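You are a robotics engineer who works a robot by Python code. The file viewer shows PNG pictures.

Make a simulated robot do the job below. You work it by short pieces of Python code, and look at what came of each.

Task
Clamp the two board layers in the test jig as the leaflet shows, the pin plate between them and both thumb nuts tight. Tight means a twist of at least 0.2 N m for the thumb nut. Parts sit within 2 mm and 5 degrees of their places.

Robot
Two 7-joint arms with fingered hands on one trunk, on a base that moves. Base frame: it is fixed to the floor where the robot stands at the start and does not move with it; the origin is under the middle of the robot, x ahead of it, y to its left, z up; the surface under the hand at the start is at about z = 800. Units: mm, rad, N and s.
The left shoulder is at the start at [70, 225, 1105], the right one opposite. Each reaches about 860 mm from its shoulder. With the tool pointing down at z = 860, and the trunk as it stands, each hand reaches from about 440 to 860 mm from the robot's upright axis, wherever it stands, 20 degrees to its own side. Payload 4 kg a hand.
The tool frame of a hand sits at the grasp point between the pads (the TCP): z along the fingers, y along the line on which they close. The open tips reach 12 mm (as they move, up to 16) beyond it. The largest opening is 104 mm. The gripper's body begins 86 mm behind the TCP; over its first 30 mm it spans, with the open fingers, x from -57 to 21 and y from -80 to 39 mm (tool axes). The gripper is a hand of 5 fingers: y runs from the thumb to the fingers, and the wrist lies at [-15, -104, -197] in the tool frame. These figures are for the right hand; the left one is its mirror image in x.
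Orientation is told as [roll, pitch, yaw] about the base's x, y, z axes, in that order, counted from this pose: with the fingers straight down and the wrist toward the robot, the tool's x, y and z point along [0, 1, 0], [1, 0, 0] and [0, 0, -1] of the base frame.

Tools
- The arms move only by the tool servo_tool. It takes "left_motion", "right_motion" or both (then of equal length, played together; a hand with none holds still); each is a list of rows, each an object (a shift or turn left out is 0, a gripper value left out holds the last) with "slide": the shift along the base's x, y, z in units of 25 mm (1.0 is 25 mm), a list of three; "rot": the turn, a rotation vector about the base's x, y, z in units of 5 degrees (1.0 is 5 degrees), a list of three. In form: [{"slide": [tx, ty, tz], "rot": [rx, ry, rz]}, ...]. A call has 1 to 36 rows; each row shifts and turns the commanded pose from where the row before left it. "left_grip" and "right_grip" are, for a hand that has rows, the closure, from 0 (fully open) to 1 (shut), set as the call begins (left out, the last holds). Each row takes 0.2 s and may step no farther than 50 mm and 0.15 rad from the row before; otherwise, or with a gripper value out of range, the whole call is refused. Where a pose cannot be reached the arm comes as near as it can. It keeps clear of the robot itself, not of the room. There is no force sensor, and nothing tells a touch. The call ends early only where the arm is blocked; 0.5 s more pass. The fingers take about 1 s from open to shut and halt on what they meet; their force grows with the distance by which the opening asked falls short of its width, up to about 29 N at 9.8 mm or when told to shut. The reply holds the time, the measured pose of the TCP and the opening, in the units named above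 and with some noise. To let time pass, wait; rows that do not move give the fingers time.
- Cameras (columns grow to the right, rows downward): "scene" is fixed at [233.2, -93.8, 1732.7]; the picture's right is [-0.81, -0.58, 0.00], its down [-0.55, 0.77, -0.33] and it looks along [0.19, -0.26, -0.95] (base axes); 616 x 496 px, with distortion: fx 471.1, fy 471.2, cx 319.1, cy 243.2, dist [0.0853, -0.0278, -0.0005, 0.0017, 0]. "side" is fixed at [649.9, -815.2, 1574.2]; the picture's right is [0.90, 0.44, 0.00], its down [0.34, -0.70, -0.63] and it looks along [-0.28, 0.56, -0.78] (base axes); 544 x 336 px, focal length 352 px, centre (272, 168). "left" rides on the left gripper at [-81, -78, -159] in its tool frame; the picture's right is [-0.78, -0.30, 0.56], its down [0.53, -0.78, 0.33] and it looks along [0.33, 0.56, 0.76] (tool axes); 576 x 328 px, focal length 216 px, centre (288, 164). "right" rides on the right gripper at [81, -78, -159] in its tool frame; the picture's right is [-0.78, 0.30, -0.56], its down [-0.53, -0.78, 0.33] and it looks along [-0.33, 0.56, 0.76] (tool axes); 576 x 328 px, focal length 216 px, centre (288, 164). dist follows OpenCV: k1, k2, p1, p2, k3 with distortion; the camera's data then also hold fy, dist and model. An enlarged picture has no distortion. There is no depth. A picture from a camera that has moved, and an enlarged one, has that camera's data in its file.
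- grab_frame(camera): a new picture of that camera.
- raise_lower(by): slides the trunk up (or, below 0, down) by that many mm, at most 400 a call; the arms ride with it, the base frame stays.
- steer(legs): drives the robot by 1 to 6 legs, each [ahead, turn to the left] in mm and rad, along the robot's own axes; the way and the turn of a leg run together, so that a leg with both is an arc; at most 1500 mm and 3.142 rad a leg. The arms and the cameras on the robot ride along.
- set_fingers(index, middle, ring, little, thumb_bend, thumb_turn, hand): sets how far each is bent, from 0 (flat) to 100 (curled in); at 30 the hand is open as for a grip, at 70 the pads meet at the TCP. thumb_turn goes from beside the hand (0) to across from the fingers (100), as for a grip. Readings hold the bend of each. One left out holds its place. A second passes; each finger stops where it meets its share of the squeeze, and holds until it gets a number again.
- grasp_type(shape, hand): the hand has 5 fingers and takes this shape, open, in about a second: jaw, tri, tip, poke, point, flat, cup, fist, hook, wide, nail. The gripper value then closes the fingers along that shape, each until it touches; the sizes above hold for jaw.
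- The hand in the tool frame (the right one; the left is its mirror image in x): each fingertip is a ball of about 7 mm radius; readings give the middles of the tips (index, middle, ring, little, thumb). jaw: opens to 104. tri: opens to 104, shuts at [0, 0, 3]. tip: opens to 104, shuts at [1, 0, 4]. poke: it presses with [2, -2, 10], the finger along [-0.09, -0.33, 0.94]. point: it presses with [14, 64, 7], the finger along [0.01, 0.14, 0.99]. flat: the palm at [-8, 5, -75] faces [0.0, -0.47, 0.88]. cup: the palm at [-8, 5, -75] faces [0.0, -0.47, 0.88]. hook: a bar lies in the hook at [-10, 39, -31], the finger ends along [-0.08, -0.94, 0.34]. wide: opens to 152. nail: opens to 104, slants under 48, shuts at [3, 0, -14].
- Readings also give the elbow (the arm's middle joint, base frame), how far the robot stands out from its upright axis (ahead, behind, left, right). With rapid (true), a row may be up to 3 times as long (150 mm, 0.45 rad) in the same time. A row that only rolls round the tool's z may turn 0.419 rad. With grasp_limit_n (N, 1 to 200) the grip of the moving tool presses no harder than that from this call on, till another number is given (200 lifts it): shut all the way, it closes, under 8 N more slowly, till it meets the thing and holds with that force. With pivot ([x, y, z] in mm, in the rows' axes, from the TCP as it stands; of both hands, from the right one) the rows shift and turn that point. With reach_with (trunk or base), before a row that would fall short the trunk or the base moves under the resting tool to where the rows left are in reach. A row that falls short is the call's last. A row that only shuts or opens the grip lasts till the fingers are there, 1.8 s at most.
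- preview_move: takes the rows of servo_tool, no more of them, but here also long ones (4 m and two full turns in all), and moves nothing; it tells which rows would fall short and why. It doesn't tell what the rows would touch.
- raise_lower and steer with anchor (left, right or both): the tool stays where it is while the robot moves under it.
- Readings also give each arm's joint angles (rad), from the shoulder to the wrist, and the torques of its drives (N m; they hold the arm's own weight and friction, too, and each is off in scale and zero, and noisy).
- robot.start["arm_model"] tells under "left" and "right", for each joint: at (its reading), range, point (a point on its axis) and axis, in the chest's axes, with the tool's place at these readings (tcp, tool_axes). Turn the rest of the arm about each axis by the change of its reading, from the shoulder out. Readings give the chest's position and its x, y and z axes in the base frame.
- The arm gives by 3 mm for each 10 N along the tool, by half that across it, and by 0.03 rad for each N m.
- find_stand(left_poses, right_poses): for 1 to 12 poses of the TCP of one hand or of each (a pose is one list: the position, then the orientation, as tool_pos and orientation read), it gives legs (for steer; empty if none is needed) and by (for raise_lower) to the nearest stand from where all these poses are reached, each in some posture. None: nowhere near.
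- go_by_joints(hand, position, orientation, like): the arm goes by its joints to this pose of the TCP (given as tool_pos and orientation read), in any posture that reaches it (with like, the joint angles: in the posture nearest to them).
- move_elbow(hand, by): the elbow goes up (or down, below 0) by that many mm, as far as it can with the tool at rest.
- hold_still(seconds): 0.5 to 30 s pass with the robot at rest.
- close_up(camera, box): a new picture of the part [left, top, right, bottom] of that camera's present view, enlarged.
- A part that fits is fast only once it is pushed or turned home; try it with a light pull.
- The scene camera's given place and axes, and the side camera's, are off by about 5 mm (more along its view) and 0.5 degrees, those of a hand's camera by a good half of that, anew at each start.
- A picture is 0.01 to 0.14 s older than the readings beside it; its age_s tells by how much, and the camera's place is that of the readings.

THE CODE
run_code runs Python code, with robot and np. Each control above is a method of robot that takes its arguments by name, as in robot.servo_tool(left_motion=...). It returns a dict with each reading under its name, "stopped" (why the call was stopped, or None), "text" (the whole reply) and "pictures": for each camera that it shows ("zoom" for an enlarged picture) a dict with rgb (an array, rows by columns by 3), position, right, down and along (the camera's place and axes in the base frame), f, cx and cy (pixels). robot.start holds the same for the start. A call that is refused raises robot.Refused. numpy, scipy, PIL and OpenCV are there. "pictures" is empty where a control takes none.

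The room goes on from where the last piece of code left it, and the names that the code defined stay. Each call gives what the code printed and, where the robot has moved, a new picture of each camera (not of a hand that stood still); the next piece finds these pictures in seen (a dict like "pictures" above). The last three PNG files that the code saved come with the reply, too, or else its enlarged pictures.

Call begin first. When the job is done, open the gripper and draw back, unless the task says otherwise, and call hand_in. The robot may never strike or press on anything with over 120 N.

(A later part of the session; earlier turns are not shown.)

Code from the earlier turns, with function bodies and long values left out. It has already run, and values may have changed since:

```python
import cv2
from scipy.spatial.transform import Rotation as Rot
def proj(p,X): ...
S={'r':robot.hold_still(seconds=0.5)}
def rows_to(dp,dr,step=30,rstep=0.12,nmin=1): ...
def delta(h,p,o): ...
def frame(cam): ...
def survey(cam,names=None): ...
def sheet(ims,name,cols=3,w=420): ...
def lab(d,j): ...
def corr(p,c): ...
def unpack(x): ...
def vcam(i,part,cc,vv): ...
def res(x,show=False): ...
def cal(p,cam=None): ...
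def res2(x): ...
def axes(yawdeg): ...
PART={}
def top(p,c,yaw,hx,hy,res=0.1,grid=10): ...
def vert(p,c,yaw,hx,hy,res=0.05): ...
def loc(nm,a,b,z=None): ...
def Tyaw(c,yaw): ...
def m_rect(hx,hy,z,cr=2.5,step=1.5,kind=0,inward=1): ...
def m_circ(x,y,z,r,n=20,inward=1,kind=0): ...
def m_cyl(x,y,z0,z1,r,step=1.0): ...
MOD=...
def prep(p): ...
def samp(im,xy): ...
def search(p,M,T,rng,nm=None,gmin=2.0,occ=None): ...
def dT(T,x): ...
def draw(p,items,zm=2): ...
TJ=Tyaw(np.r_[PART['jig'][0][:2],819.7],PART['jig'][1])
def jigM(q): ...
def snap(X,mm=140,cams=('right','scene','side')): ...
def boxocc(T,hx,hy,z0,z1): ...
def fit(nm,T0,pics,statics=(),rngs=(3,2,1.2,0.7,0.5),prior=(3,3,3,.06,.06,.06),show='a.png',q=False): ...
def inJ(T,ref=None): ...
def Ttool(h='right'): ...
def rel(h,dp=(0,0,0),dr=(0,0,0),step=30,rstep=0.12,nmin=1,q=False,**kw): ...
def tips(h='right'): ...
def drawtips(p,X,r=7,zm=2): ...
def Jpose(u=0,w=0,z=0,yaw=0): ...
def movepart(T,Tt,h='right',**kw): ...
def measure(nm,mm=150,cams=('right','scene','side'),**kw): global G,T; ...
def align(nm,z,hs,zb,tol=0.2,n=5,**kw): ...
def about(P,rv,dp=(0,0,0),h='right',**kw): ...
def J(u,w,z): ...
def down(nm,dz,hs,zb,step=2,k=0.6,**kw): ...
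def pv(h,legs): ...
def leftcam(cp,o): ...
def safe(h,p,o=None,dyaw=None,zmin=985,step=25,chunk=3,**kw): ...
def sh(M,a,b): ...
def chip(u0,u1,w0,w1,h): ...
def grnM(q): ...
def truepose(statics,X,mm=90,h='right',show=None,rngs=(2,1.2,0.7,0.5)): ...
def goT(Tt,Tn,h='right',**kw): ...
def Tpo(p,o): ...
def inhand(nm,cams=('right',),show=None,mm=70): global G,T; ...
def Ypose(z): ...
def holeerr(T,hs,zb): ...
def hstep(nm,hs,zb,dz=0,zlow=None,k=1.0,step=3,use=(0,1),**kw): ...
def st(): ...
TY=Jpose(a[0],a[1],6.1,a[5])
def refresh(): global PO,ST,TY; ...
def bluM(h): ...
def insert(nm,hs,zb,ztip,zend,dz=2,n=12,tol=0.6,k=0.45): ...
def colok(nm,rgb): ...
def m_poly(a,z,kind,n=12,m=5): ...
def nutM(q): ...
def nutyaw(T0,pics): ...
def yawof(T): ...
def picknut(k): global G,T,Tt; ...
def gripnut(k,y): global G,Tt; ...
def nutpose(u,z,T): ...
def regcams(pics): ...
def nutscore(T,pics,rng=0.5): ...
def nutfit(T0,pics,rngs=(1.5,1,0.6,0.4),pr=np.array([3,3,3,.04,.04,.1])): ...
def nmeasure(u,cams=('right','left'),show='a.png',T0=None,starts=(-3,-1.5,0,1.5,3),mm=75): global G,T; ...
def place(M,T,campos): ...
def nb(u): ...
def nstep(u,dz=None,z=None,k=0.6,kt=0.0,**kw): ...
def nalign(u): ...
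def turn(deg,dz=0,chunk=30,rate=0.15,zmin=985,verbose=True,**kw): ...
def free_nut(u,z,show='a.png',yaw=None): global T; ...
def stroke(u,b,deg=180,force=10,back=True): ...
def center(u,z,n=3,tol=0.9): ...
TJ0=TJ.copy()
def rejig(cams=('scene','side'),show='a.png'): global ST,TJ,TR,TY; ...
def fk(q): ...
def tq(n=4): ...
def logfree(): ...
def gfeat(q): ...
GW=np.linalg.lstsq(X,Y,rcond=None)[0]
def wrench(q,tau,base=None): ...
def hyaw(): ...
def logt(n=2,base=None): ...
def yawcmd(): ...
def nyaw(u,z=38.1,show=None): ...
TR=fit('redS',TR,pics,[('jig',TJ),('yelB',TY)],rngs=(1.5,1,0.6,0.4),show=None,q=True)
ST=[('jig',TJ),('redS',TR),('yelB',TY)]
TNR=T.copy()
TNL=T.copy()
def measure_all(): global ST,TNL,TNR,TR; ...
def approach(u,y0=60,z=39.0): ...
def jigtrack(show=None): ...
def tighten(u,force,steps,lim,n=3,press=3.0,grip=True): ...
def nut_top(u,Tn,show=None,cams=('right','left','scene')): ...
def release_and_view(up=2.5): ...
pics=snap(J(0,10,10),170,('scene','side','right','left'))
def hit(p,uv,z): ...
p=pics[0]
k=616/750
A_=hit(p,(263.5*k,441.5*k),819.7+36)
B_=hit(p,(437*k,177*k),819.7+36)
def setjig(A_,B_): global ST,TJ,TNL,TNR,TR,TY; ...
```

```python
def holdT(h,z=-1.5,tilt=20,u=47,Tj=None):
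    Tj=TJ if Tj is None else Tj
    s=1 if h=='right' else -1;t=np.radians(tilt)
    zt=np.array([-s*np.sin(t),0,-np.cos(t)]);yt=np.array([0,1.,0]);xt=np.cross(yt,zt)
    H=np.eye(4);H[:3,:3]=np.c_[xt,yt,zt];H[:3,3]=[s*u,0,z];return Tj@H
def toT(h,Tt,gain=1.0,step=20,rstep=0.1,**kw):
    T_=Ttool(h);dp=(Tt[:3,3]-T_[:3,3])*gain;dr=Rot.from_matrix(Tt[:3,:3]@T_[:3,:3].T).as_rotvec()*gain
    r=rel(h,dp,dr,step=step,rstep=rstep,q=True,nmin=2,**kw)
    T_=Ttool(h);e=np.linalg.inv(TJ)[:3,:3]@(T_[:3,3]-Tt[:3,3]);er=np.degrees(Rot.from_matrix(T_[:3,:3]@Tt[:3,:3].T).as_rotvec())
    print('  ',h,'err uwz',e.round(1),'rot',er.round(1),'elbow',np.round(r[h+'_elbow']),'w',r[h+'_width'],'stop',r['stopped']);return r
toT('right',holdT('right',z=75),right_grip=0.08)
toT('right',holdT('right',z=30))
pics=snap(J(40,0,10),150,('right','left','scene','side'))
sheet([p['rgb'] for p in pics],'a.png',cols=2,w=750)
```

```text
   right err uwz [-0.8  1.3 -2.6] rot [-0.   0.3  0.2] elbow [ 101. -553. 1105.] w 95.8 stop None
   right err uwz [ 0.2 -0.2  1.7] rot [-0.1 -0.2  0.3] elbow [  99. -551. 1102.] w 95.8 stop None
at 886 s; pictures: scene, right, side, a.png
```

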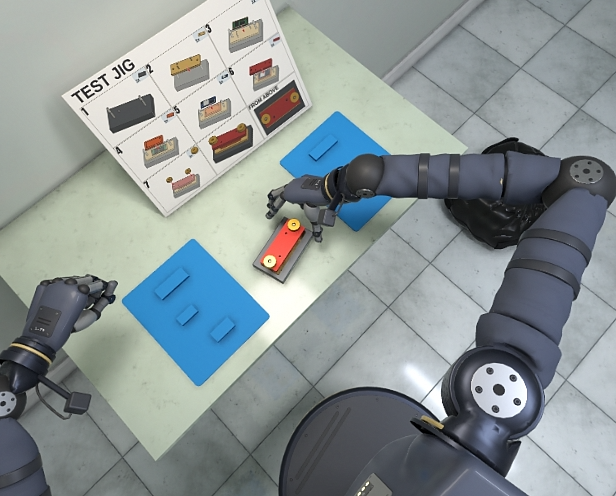

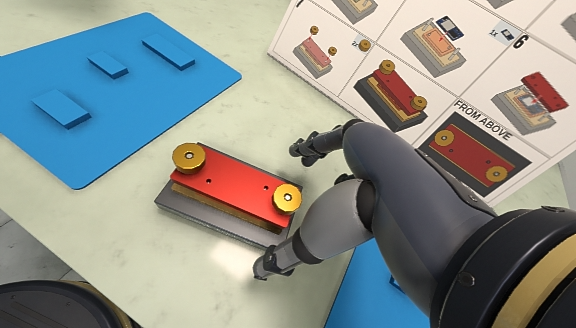

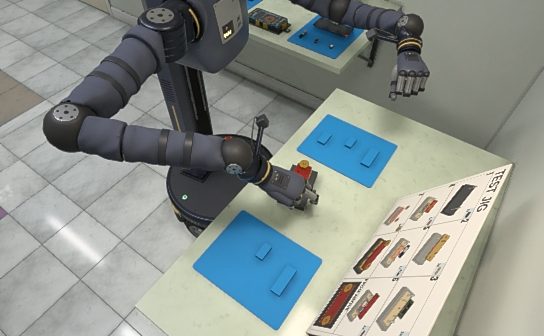

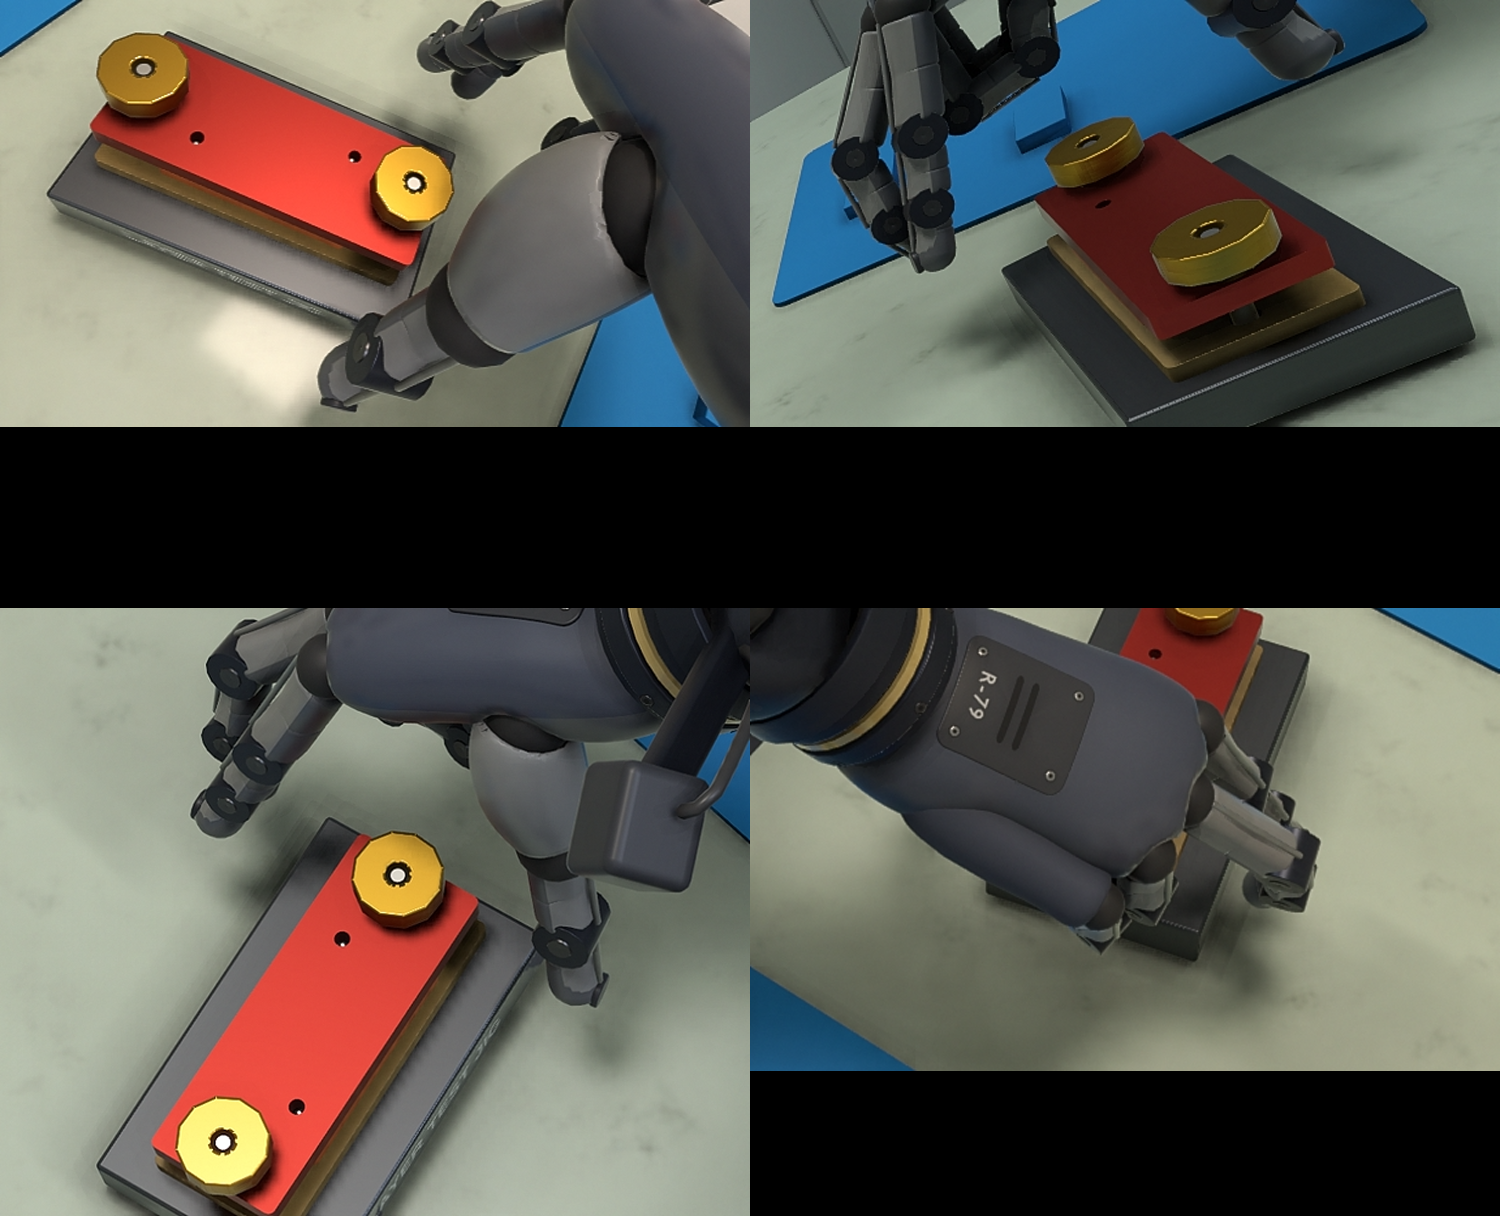

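```python
toT('right',holdT('right',z=8,u=45),step=8)
toT('right',holdT('right',z=-0.5,u=45),gain=0.85,step=4)
toT('right',holdT('right',z=-1.0,u=45),gain=0.5,step=4)
logt(2)
pics=snap(J(40,0,10),150,('right','left','scene','side'))
sheet([p['rgb'] for p in pics],'a.png',cols=2,w=750)
```

```text
right err uwz [ 0.2  0.1 -0.3] rot [ 0.3 -0.  -0.4] elbow [ 108. -556. 1098.] w 95.8 stop None
   right err uwz [-0.8 -0.5  1.8] rot [-0.2  0.   0.3] elbow [ 114. -551. 1093.] w 95.8 stop None
   right err uwz [ 0.3 -0.1  1.5] rot [-0.2  0.   0.3] elbow [ 112. -553. 1094.] w 95.8 stop None
   yaw 4.8 cmd 4.2 tcp [45.6 -0.3  0.3] dtau [0.278 0.121 0.178] Fx,Fy,Mz [-0.197  1.769 -0.165] w 95.8 tips [8.4, 54.4, 4.7] [-8.5, 53.2, 4.7] [-0.1, -55.9, 3.2]
at 889 s; pictures: scene, right, side, a.png
```

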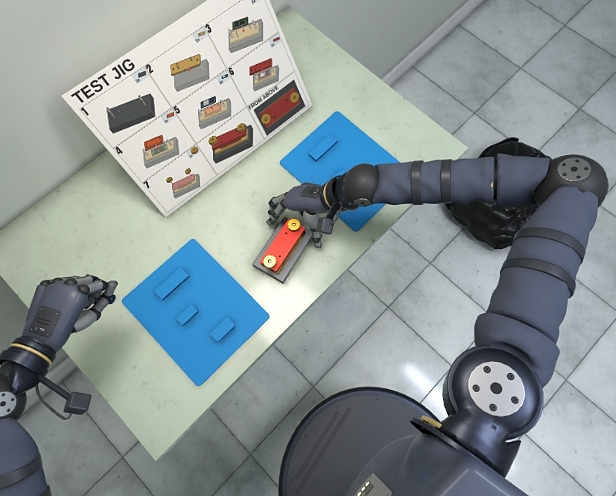

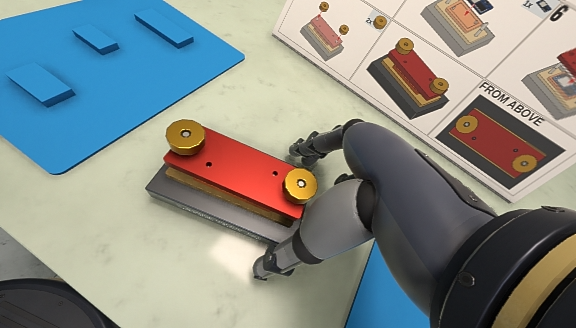

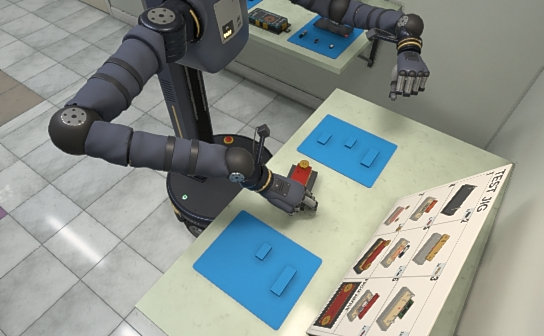

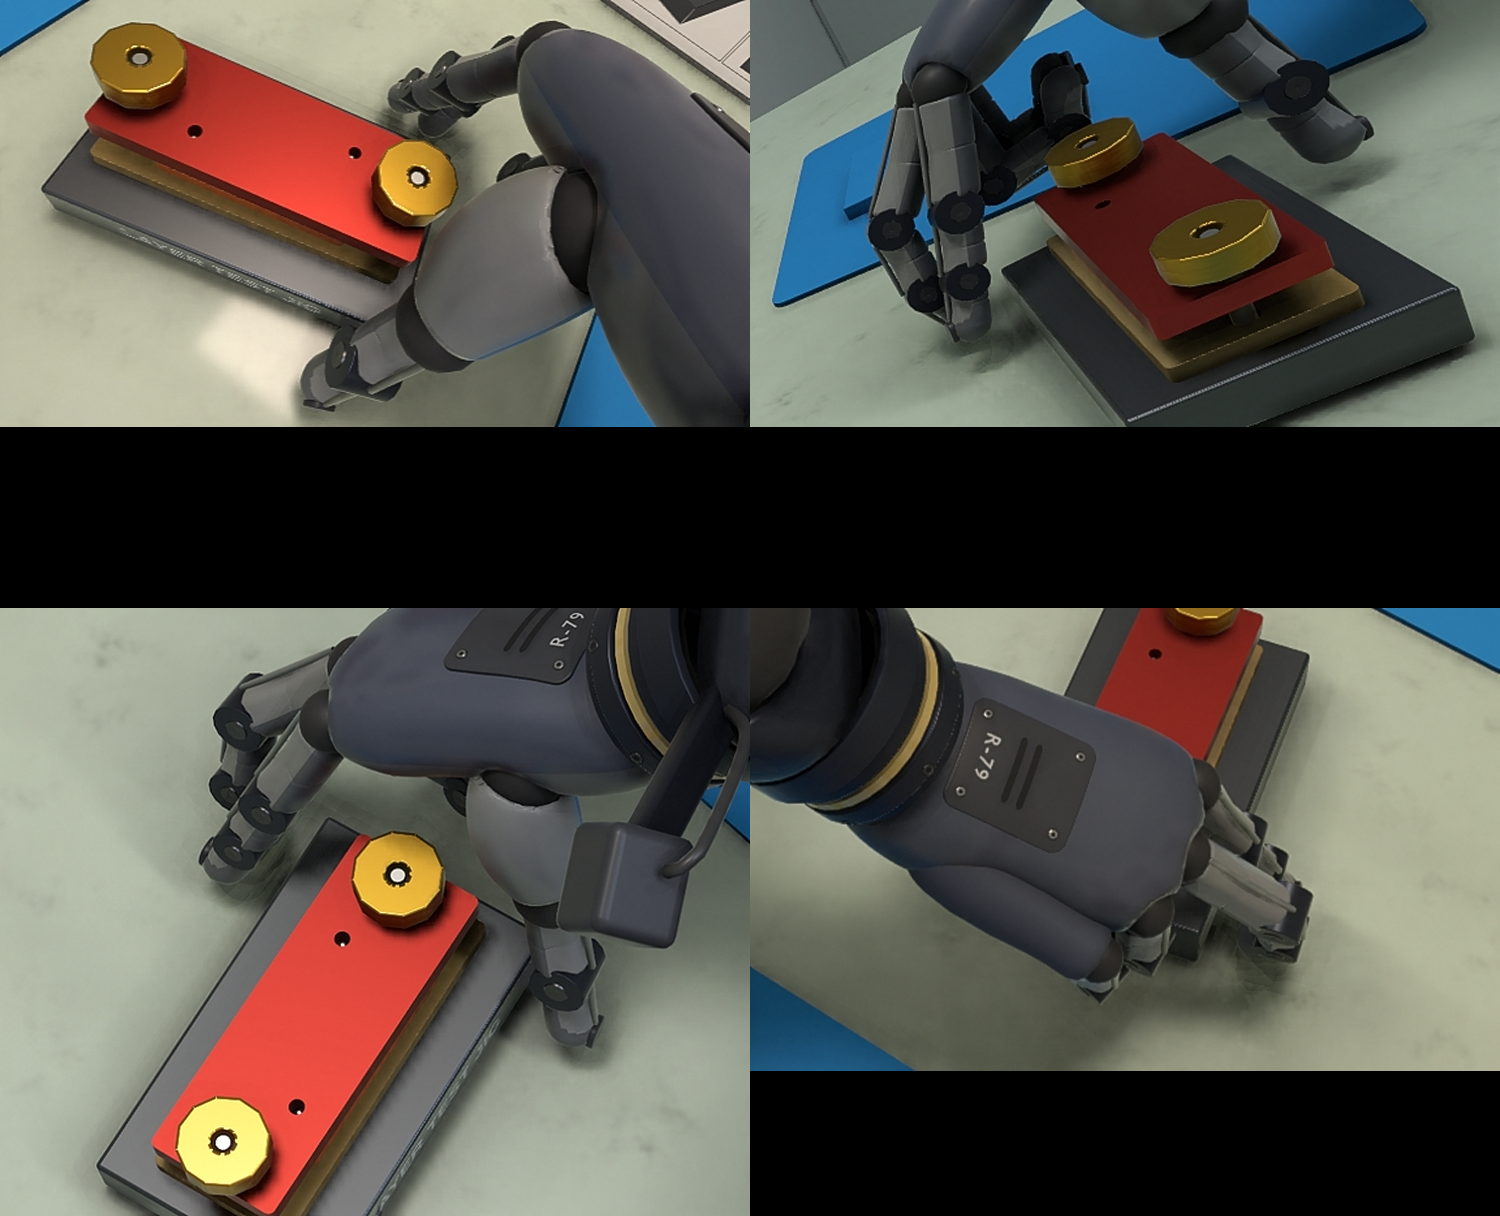

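```python
rel('right',[0,0,-0.8],q=True,nmin=2)
r=rel('right',right_grip=1.0,grasp_limit_n=25,q=True)
logt(2)
def jigfit(show='a.png',cams=('scene',),T0=None,rngs=(3,2,1.2,0.7,0.4)):
    pics=snap(J(0,0,10),150,cams)
    return pics
pics=snap(J(20,0,10),170,('right','left','scene','side'))
sheet([draw(p,[(MOD['jig'],TJ,(0,255,0))]) for p in pics],'a.png',cols=2,w=750)
```

```text
yaw 4.8 cmd 4.2 tcp [45.6 -0.4  0.2] dtau [0.203 0.236 0.158] Fx,Fy,Mz [ 0.61   1.602 -0.136] w 64.6 tips [9.0, 42.1, 4.1] [-9.0, 41.9, 4.2] [-0.3, -40.6, 2.9]
at 892 s; pictures: scene, right, side, a.png
```

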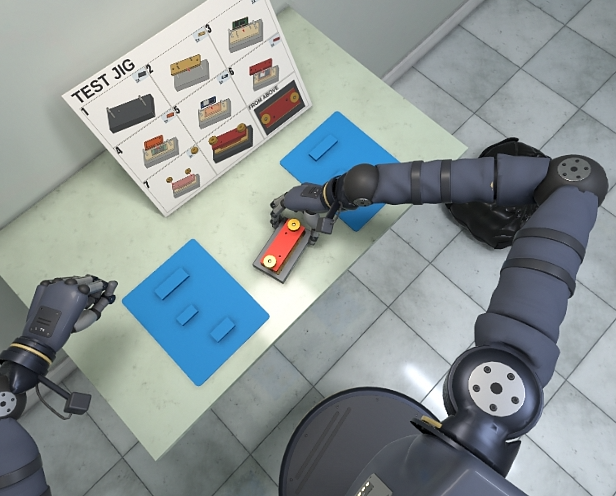

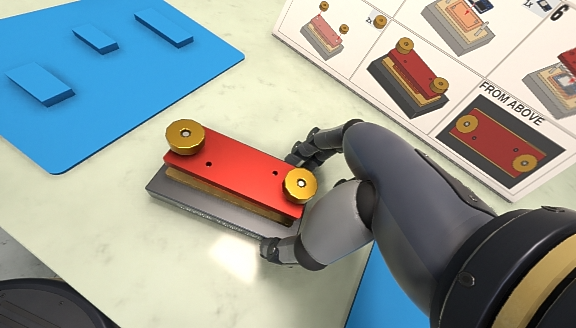

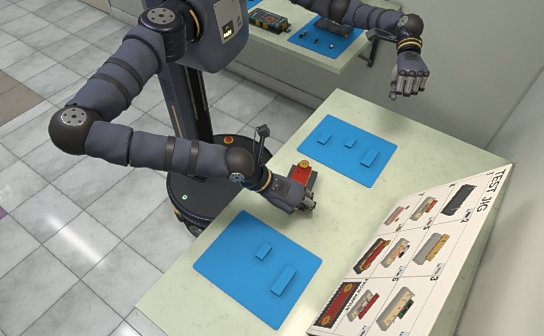

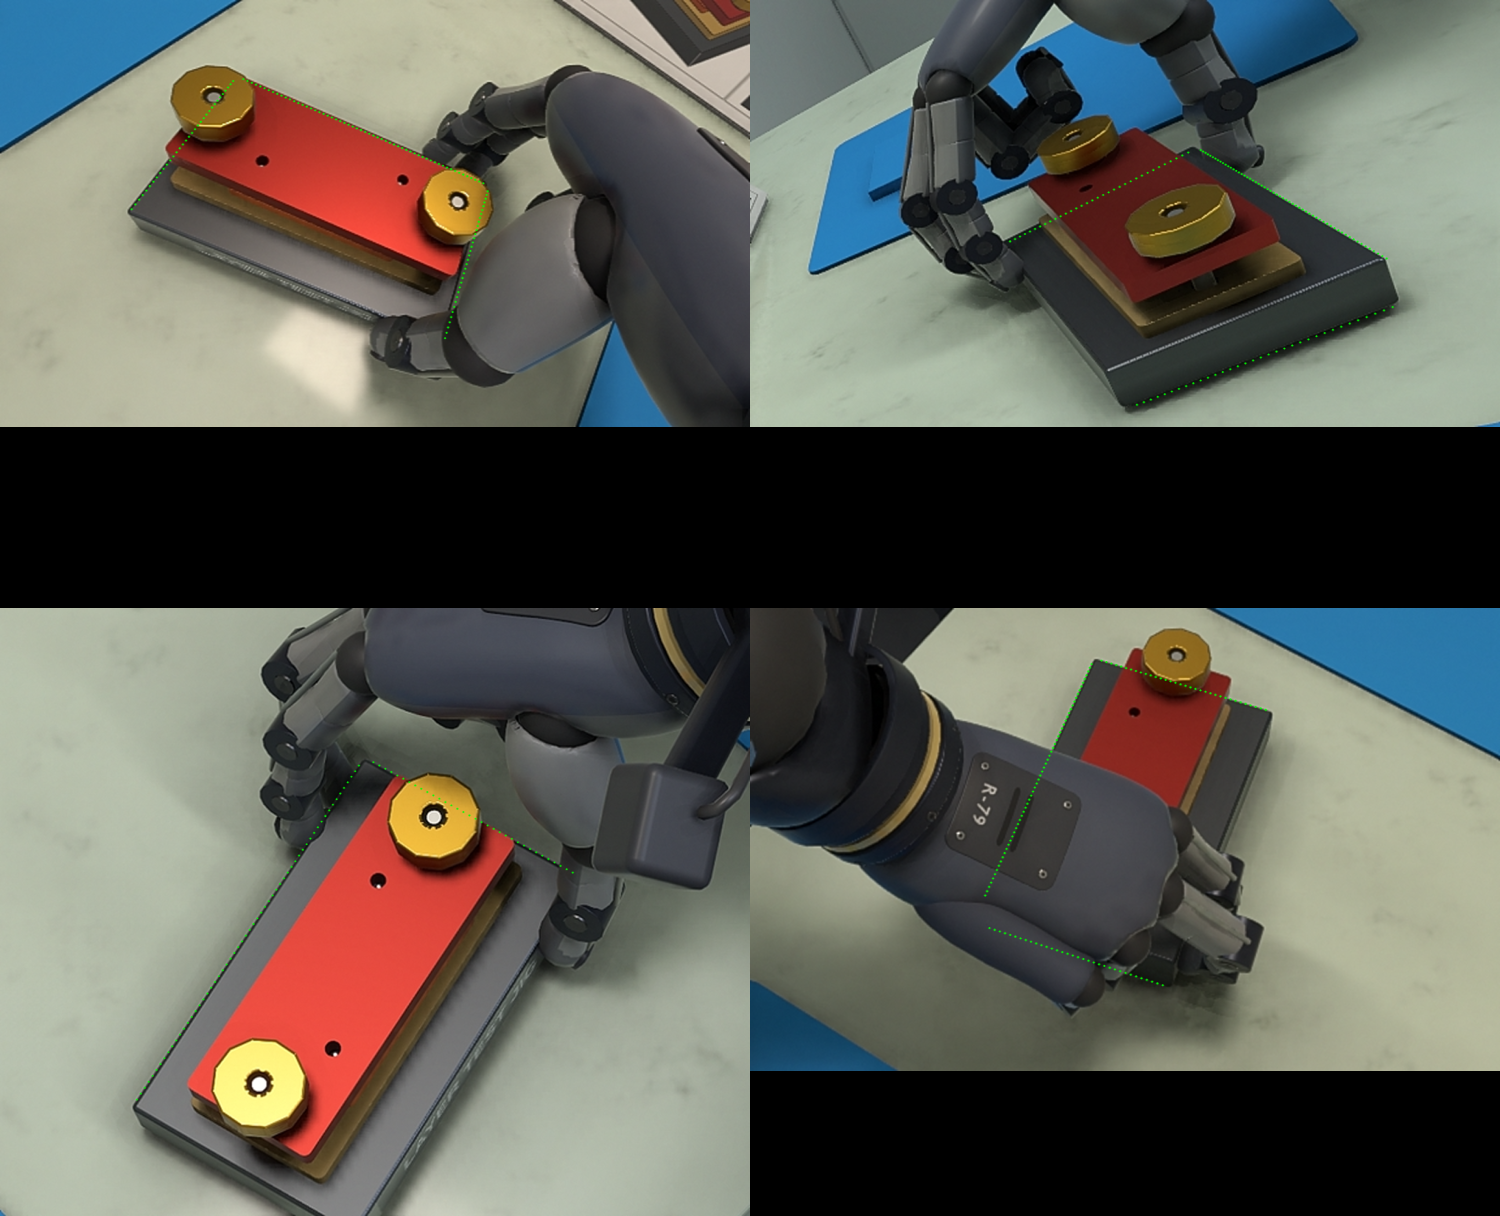

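```python
def movejig(Dm):
    global TJ,TR,TY,TNL,TNR,ST
    TJ=Dm@TJ;TR=Dm@TR;TY=Dm@TY;TNL=Dm@TNL;TNR=Dm@TNR
    PART['jig']=(PART['jig'][0],yawof(TJ));ST=[('jig',TJ),('redS',TR),('yelB',TY)]
def refit(cams=('scene','side'),show='a.png',rngs=(5,4,3,2,1.2,0.7,0.4)):
    pics=snap(J(0,0,10),150,cams)
    Tr=fit('redS',TR,pics,rngs=rngs,prior=(5,5,.01,.0005,.0005,.1),show=None,q=True)
    Dm=Tr@np.linalg.inv(TR)
    Tn=fit('jig',Dm@TJ,pics,rngs=(1.2,0.7,0.4),prior=(1,1,.01,.0005,.0005,.02),show=None,q=True)
    d=inJ(Tn);movejig(Tn@np.linalg.inv(TJ))
    print('      jig step',d[[0,1,5]].round(2),'total',inJ(TJ,TJ0)[[0,1,5]].round(2),'red vs pred',inJ(Tr,TR)[[0,1,5]].round(2))
    if show: sheet([draw(p,[(MOD['jig'],TJ,(0,255,0)),(MOD['redS'],TR,(0,255,255))]) for p in pics],show,cols=2,w=700)
    return d
Dm=TJ0@np.linalg.inv(TJ);T0_=Ttool();Tt=Dm@T0_
dp=Tt[:3,3]-T0_[:3,3];dp[2]=0;dr=Rot.from_matrix(Dm[:3,:3]).as_rotvec()*[0,0,1];print(dp,np.degrees(dr))
for i in range(3):
    Ta=Ttool();rel('right',dp/3,dr/3,step=2,rstep=0.02,q=True);Tb=Ttool()
    a=np.arctan2(*(Tb[:3,:3]@Ta[:3,:3].T)[[1,0],0]);D=np.eye(4);D[:3,:3]=Rot.from_rotvec([0,0,a]).as_matrix();D[:2,3]=Tb[:2,3]-D[:2,:2]@Ta[:2,3]
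    movejig(D);refit();logt(1)
```

```text
[-23.223  -8.896   0.   ] [  0.     -0.    -13.932]
      jig step [ 0.26 -1.38  1.86] total [-10.04   8.92  10.81] red vs pred [0.13 0.02 0.09]
   yaw -0.1 cmd -0.5 tcp [45.5 -0.6 -0.5] dtau [ 0.417 -0.462  0.19 ] Fx,Fy,Mz [-3.697  0.884 -0.277] w 63.5 tips [10.5, 42.5, 4.3] [-8.5, 43.0, 3.5] [0.0, -40.6, 3.1]
      jig step [-1.46  0.5  -1.73] total [-8.13  6.3   5.  ] red vs pred [0.12 0.01 0.03]
   yaw -4.3 cmd -5.1 tcp [47.   0.3 -0.2] dtau [ 0.192 -0.933  0.111] Fx,Fy,Mz [-4.823 -2.024 -0.319] w 63.5 tips [9.5, 42.8, 4.1] [-9.0, 42.4, 4.4] [1.5, -39.5, 3.8]
      jig step [-0.24  2.09  0.43] total [-5.39  3.62  0.51] red vs pred [0.1  0.01 0.05]
   yaw -9.3 cmd -9.8 tcp [47.4 -2.4 -0.7] dtau [ 0.216 -1.067 -0.018] Fx,Fy,Mz [-5.801 -2.574 -0.2  ] w 63.1 tips [9.5, 42.8, 4.1] [-8.1, 43.6, 4.0] [1.5, -39.5, 3.8]
at 898 s; pictures: scene, right, side, a.png
```

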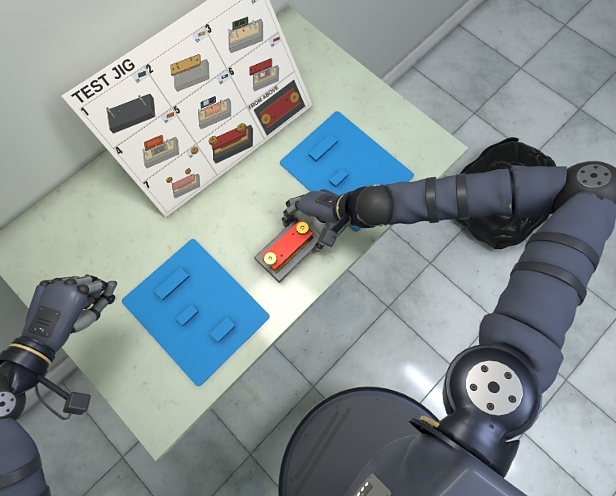

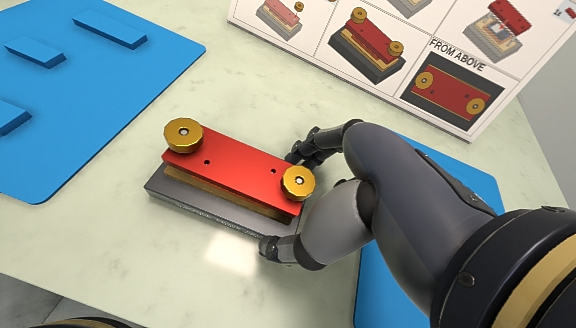

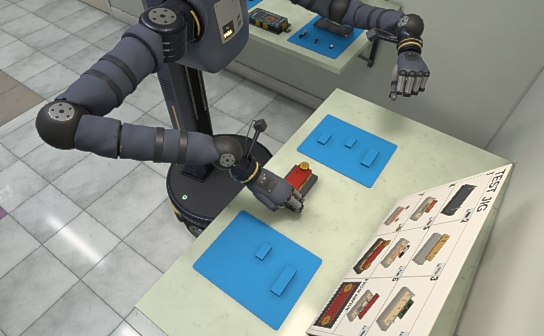

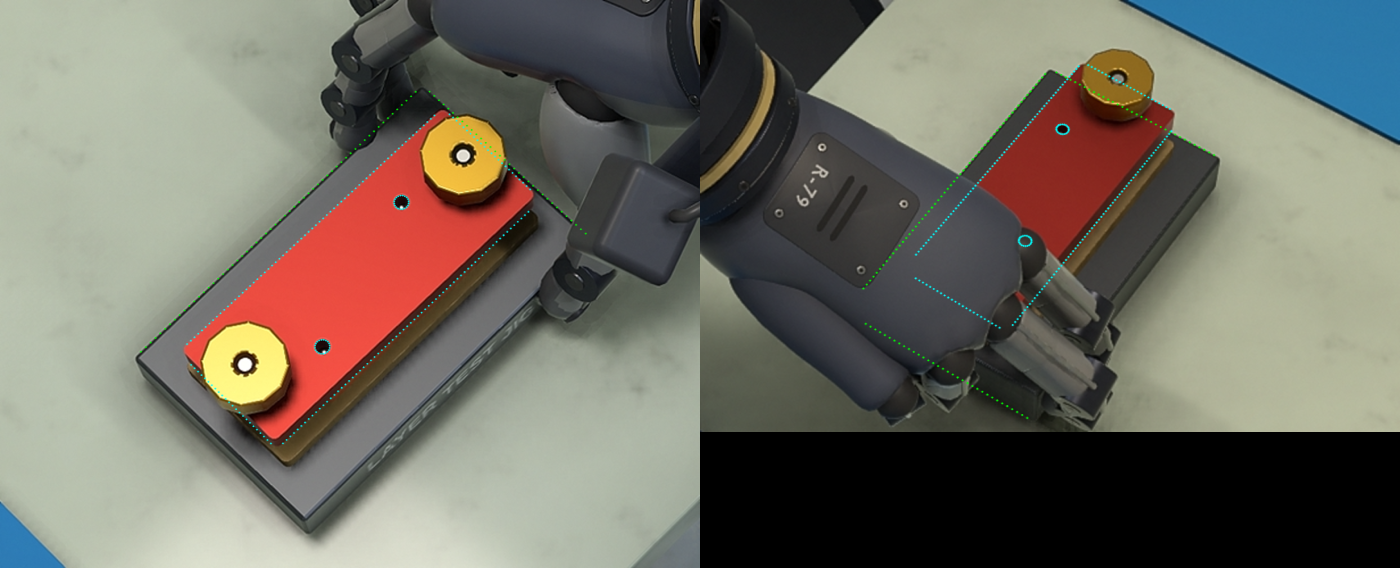

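```python
dp=(TJ0[:3,3]-TJ[:3,3])*[1,1,0]
Ta=Ttool();rel('right',dp,step=1.5,q=True);Tb=Ttool();D=np.eye(4);D[:2,3]=Tb[:2,3]-Ta[:2,3];movejig(D);refit(show=None)
rel('right',-dp/np.linalg.norm(dp)*2,q=True,nmin=2)
rel('right',right_grip=0.12,q=True,nmin=2)
refit(show=None)
toT('right',holdT('right',z=-1.0,u=45),gain=0.6,step=4)
toT('right',holdT('right',z=-1.0,u=45),gain=0.5,step=4)
q0,t0,_=tq(3);print(t0)
r=rel('right',right_grip=1.0,grasp_limit_n=200,q=True)
q1,t1,_=tq(3);print(t1-t0,S['r']['right_width'],S['r']['right_fingertips'])
refit()
print(inJ(Ttool()))
```

```text
jig step [-0.55  1.02 -1.52] total [-1.    1.1  -1.01] red vs pred [ 0.14 -0.06  0.01]
      jig step [ 0.56 -0.34 -0.04] total [-0.45  0.75 -1.05] red vs pred [ 0.1  -0.06  0.02]
   right err uwz [ 1.9 -0.4 -0. ] rot [-0.2 -0.   0.5] elbow [  80. -555. 1100.] w 91.3 stop None
   right err uwz [ 0.6 -0.7 -0.7] rot [0.2 0.2 0. ] elbow [  83. -557. 1098.] w 91.3 stop None
[ 6.617  3.463  7.237  0.6   -0.197  0.597 -0.073]
[ 0.38  -0.517  0.16   0.093 -0.057  0.063  0.017] 61.0 [[8.7, 43.1, 4.1], [-8.7, 42.4, 3.1], [-24.0, -4.5, -64.7], [-36.4, -4.9, -71.0], [0.2, -39.3, 3.4]]
      jig step [ 0.08  0.01 -0.01] total [-0.37  0.75 -1.06] red vs pred [ 0.12 -0.02  0.01]
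[  45.366   -1.121   -1.824    0.202 -159.85     0.659]
at 907 s; pictures: scene, right, side, a.png
```

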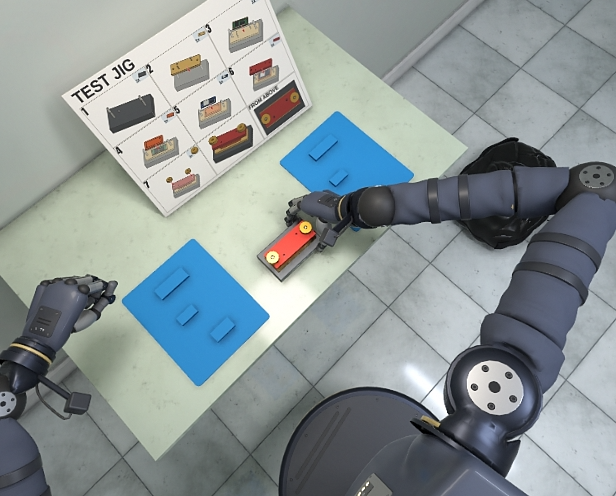

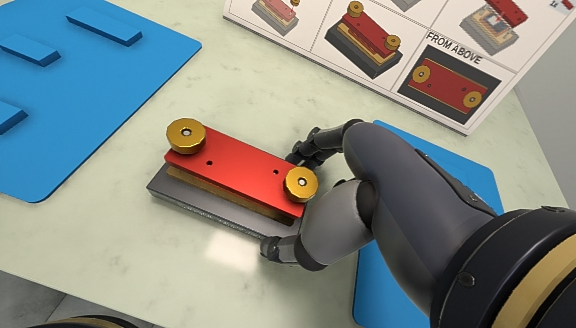

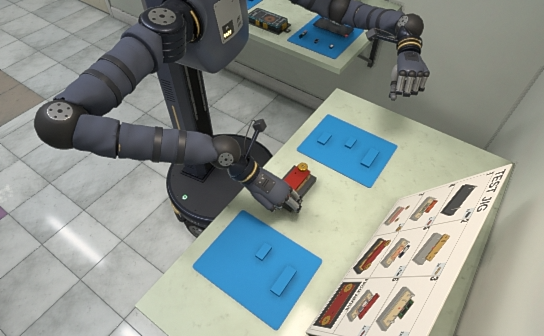

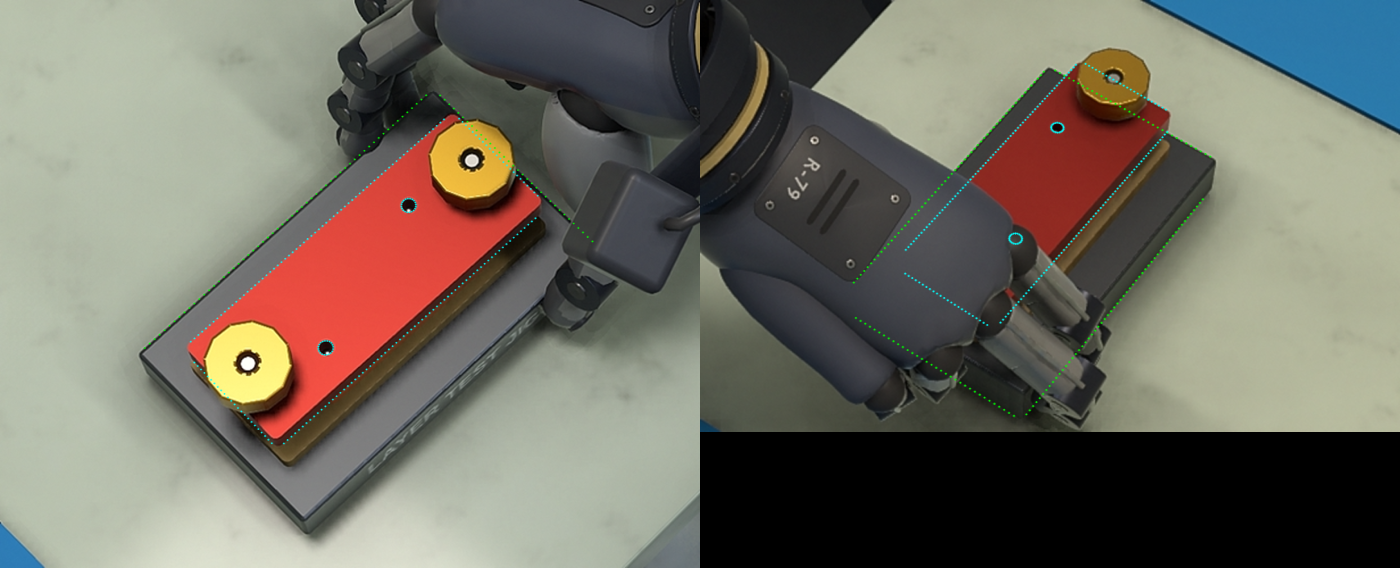

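```python
ok=safe('left',[560,-60,1000],[0,-15,-68])
if ok:
    S['r']=robot.grasp_type(shape='tri',hand='left')
    rel('left',left_grip=0.6,q=True,nmin=2)
    P=J(-75,0,130)
    dp,dr=delta('left',P,[0,0,-65])
    print(robot.preview_move(left_motion=rows_to(dp,dr,25,0.1,1))['text'])
    ok=safe('left',P,[0,0,-65])
print(inJ(Ttool()),S['r']['chest position'])
```

```text
left [559.8, -59.0, 999.4] [  0.11 -14.95 -68.18] w 0.2 q [1.361, 0.412, -1.107, 1.618, 1.442, -1.045, -0.07] stop None t 908.8
  elbows [[366, 344, 1013], [375, 340, 1053]]
every row is in reach
left fingertips at the last pose, as now bent (base frame): [[481.0, -260.0, 947.0], [497.0, -252.0, 947.0], [497.0, -214.0, 1007.0], [506.0, -208.0, 1013.0], [465.0, -205.0, 948.0]]
left [477.6, -230.0, 950.0] [  0.06  -0.23 -64.74] w 40.5 q [1.545, -0.094, -1.408, 1.388, 1.283, -1.119, 0.38] stop None t 915.1
  elbows [[389, 291, 1056], [399, 234, 1074], [396, 176, 1101]]
[  45.366   -1.121   -1.824   -0.117 -159.964    0.603] [-0.6, 0.0, 1105.2]
at 915 s; pictures: scene, left, side
```

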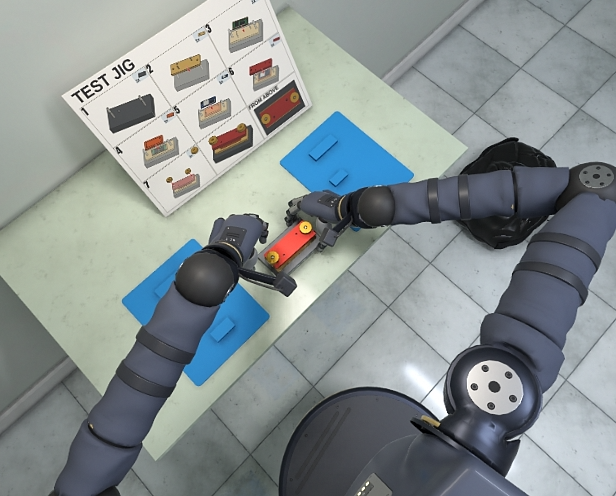

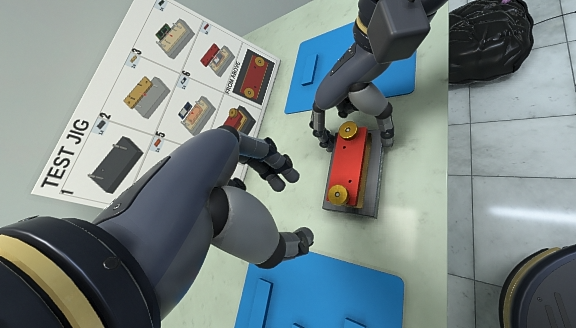

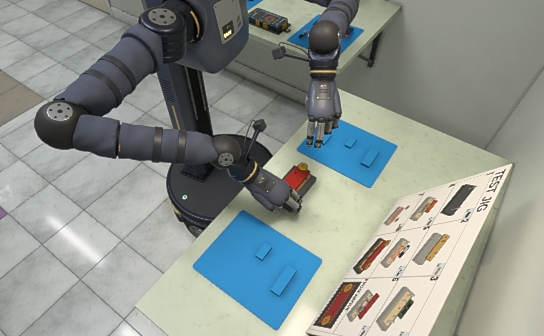

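```python
AMs={h:robot.start['arm_model'][h] for h in('left','right')}
def fkh(h,q):
    AM=AMs[h];R=np.eye(3);t=np.zeros(3);A=[];Pn=[]
    for i in range(7):
        a=np.array(AM['axis'][i]);p=np.array(AM['point'][i]);A.append(R@a);Pn.append(R@p+t)
        Ri=Rot.from_rotvec(a/np.linalg.norm(a)*(q[i]-AM['at'][i])).as_matrix();t=t+R@(p-Ri@p);R=R@Ri
    return np.array(A),np.array(Pn),R@np.array(AM['tcp'])+t,R@np.array(AM['tool_axes']).T
def tqh(h,n=3):
    Q=[]
    for i in range(n): S['r']=robot.hold_still(seconds=0.5);Q.append(S['r'][h+'_joint torques'])
    return np.array(S['r'][h+'_joint angles']),np.mean(Q,0)
def gf(h,q):
    A,Pn,tcp,Rt=fkh(h,q)
    return np.array([[A[j]@np.cross(Rt[:,0],[0,0,1]),A[j]@np.cross(Rt[:,1],[0,0,1])]+[1.0*(j==k) for k in(4,5,6)] for j in (4,5,6)])
def yw(h): return np.degrees(S['r'][h+'_orientation'][2])
def turnh(h,deg,dp=(0,0,0),chunk=30):
    n=max(1,int(np.ceil(abs(deg)/chunk)))
    for i in range(n):
        r=rel(h,np.array(dp)/n,[0,0,np.radians(deg/n)],rstep=0.12,q=True)
        if r['stopped'] or r[h+'_elbow'][2]<985: print('STOP',r['stopped'],r[h+'_elbow']);return False
    return True
safe('left',J(-45,0,75),[0,0,-55])
for a in (-40,-60,-80):
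    print(a,robot.preview_move(left_motion=rows_to([0,0,-36],[0,0,0],25,0.1,1)+rows_to([0,0,0],np.radians([0,0,a]),25,0.1,1))['text'].split('\n')[0])
CALL=[]
for i in range(6):
    q,t=tqh('left',3);CALL.append((q,t));print(round(yw('left'),1),q,t[3:].round(3),np.round(S['r']['left_elbow']))
    if i<5 and not turnh('left',-15): break
```

```text
left [470.9, -262.5, 894.9] [ -0.06   0.11 -55.06] w 40.5 q [1.52, -0.197, -1.56, 1.326, 1.14, -1.045, 0.663] stop None t 916.0
  elbows [[389, 142, 1090]]
Traceback (most recent call last):
  File "code122", line 24, in <module>
    print(a,robot.preview_move(left_motion=rows_to([0,0,-36],[0,0,0],25,0.1,1)+rows_to([0,0,0],np.radians([0,0,a]),25,0.1,1))['text'].split('\n')[0])
                                           ~~~~~~~^^^^^^^^^^^^^^^^^^^^^^^^^^^^
  File "code10", line 10, in rows_to
    return [{'slide':list(map(float,dp/n/25)),'rot':list(map(float,dr/n/np.radians(5)))} for i in range(n)]
                                    ~~^~
TypeError: unsupported operand type(s) for /: 'list' and 'int'
at 916 s; pictures: scene, left, side
```

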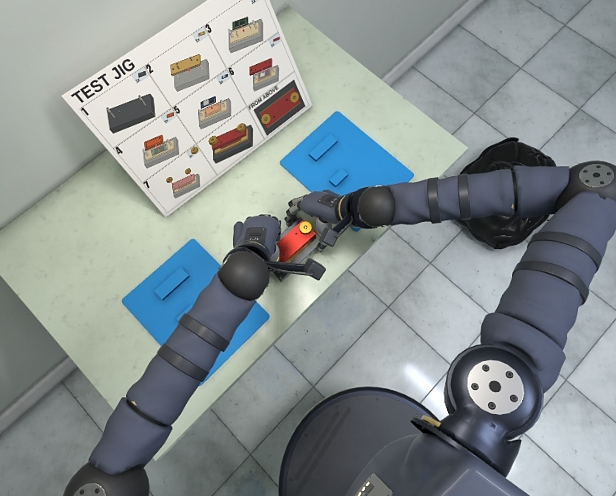

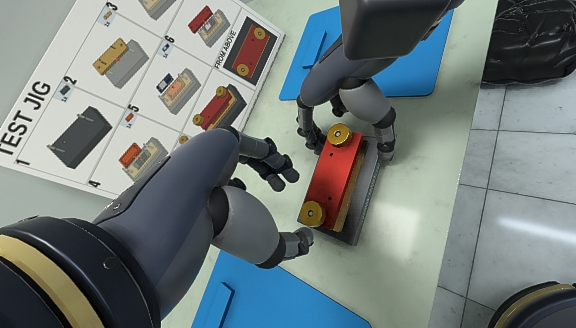

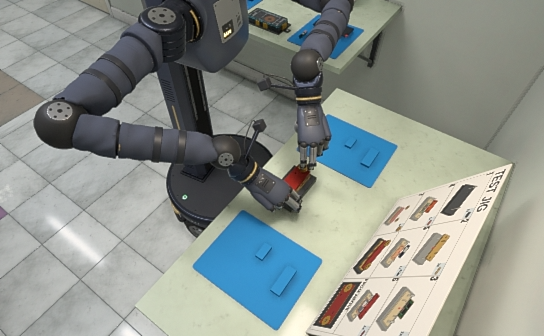

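```python
Z3=np.zeros(3)
for a in (-40,-60,-80):
    print(a,robot.preview_move(left_motion=rows_to(np.array([0,0,-36.]),Z3,25,0.1,1)+rows_to(Z3,np.radians([0,0,a]),25,0.1,1))['text'].split('\n')[0])
CALL=[]
for i in range(6):
    q,t=tqh('left',3);CALL.append((q,t));print(round(yw('left'),1),q,t[3:].round(3),np.round(S['r']['left_elbow']))
    if i<5 and not turnh('left',-15): break
```

```text
-40 every row is in reach
-60 every row is in reach
-80 left hand would fall short: row 14, 15, 16 (row 14: the arm would meet the robot's body; short by 0.0 mm and 0.105 rad; no clear posture reaches the last pose from here; it does with the base 100.0 mm ahead and 0.0 to the left; it does with the tool turned by [-0.192, -0.192, 0.0] rad about the base axes; with reach_with the robot looks for a place from which the rows are in reach)
-55.2 [ 1.52  -0.195 -1.559  1.328  1.14  -1.044  0.661] [ 0.25  -0.403  0.613  0.04 ] [ 389.  142. 1090.]
-70.2 [ 1.499 -0.183 -1.522  1.262  1.328 -0.983  0.264] [ 0.407 -0.143  0.72   0.06 ] [ 392.  146. 1085.]
-85.2 [ 1.491 -0.199 -1.489  1.154  1.559 -0.995 -0.169] [0.557 0.077 0.77  0.037] [ 391.  143. 1078.]
-100.3 [ 1.485 -0.253 -1.463  0.99   1.772 -1.084 -0.593] [0.41 0.37 0.65 0.03] [ 385.  124. 1077.]
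-115.2 [ 1.485 -0.353 -1.428  0.757  1.916 -1.246 -0.984] [0.717 0.587 0.427 0.013] [ 373.   92. 1077.]
-117.7 [ 1.484 -0.374 -1.417  0.714  1.927 -1.281 -1.044] [1.19  0.573 0.407 0.043] [ 369.   84. 1078.]
at 930 s; pictures: scene, left, side
```

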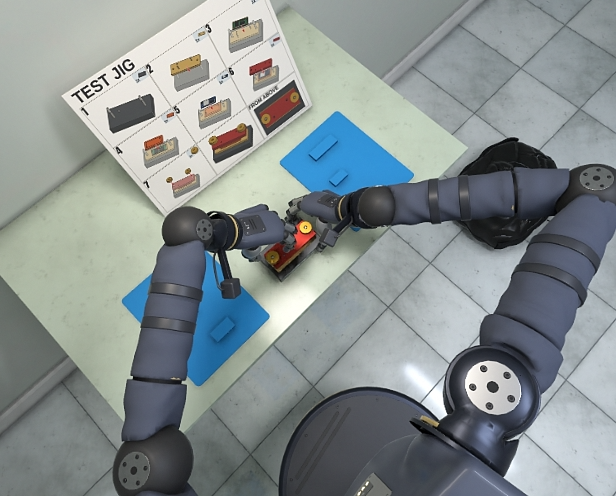

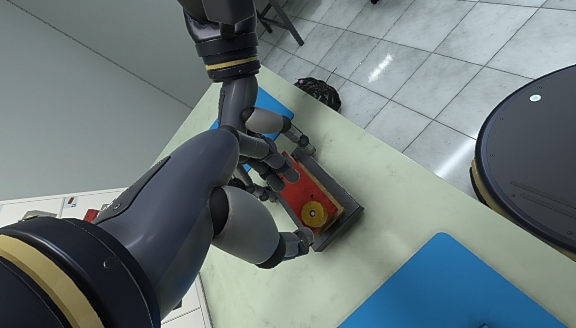

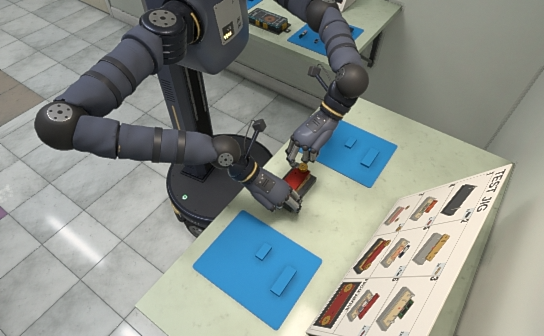

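```python
X=np.vstack([gf('left',q) for q,t in CALL]);y=np.concatenate([t[4:] for q,t in CALL]);GWL=np.linalg.lstsq(X,y,rcond=None)[0];print(GWL,GW,(X@GWL-y).reshape(-1,3).round(3))
GWs={'left':GWL,'right':GW}
def wr(h,q,tau):
    A,Pn,tcp,Rt=fkh(h,q);d=np.array(tau)[4:]-gf(h,q)@GWs[h]
    M=np.array([[A[j]@np.cross((tcp-Pn[j])/1000,Rt[:,0]),A[j]@np.cross((tcp-Pn[j])/1000,Rt[:,1]),A[j][2]] for j in(4,5,6)])
    return d,np.linalg.solve(M,d)
def lg(h,n=3):
    q,t=tqh(h,n);d,w=wr(h,q,t);f=S['r'][h+'_fingertips']
    print(f"   {h} yaw {yw(h):.1f} tcp {inJ(Ttool(h))[:3].round(1)} Ftx,Fty,Mz {w} w {S['r'][h+'_width']} tips {f[0]} {f[1]} {f[4]}")
    return w
def cen(h,u,z,n=4,tol=0.7,off=(0,0)):
    for i in range(n):
        d=J(u+off[0],off[1],z)-Ttool(h)[:3,3]
        if np.abs(d).max()<tol: break
        rel(h,d*(0.55 if np.abs(d).max()<3 else 0.85),q=True,nmin=2,step=5)
    print('   centred, rest',(J(u+off[0],off[1],z)-Ttool(h)[:3,3]).round(1))
turnh('left',-75-yw('left'))
TNL=nut_top(-45,TNL,'b.png',cams=('right','left'))
yl=yawof(TNL)%30;yt=yl-60 if yl-60<=-47 else yl-90;print(yl,yt)
safe('left',J(-45,0,62),[0,0,yt])
cen('left',-45,58)
rel('left',[0,0,-17.5],q=True,step=6)
cen('left',-45,38.5)
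lg('left')
pics=snap(J(-38,0,36),90,('right','left','scene','side'))
pp=regcams(pics[:2]);print([(np.array(a['position'])-np.array(b['position'])).round(2) for a,b in zip(pp,pics)])
def tipsW(h): 
    T_=Ttool(h);return np.array([T_[:3,:3]@np.array(S['r'][h+'_fingertips'][i])+T_[:3,3] for i in(0,1,4)])
ims=[]
for p in list(pp)+pics[2:]:
    im=np.ascontiguousarray(p['rgb']).copy()
    for P,uv in zip(tipsW('left'),proj(p,tipsW('left'))):
        cv2.circle(im,tuple(int(round(x)) for x in uv),int(7*p['f']/((P-p['position'])@p['along'])),(0,255,0),1)
    ims.append(im)
sheet(ims,'a.png',cols=2,w=750)
```

```text
[ 0.001  0.729 -0.005  0.035  0.039] [ 0.024  0.722  0.041 -0.046 -0.058] [[ 0.01  -0.003 -0.003]
 [-0.022  0.019 -0.023]
 [ 0.02  -0.015  0.002]
 [-0.016 -0.009  0.007]
 [-0.017  0.013  0.024]
 [ 0.025 -0.005 -0.007]]
   nut -45 yaw30 [14.7, 15.1, 15.2, 15.4, 16.3] [118. 118. 118. 118. 117.] z 37.57
15.118871606916166 -74.88112839308383
left [472.2, -258.9, 882.1] [ -0.17   0.11 -74.77] w 40.5 q [1.562, -0.175, -1.63, 1.239, 1.497, -0.873, 0.141] stop None t 932.8
  elbows [[391, 147, 1096]]
   centred, rest [-0.2  0.4 -0. ]
   centred, rest [-0.8  0.1  0.8]
   left yaw -74.8 tcp [-45.    0.8  37.7] Ftx,Fty,Mz [0.007 0.171 0.013] w 40.5 tips [-9.8, 27.7, 4.9] [8.8, 28.3, 3.4] [0.0, -29.0, 2.5]
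[array([-0.08,  0.3 ,  0.11]), array([-0.48, -0.26, -0.18])]
at 939 s; pictures: scene, left, side, b.png, a.png
```

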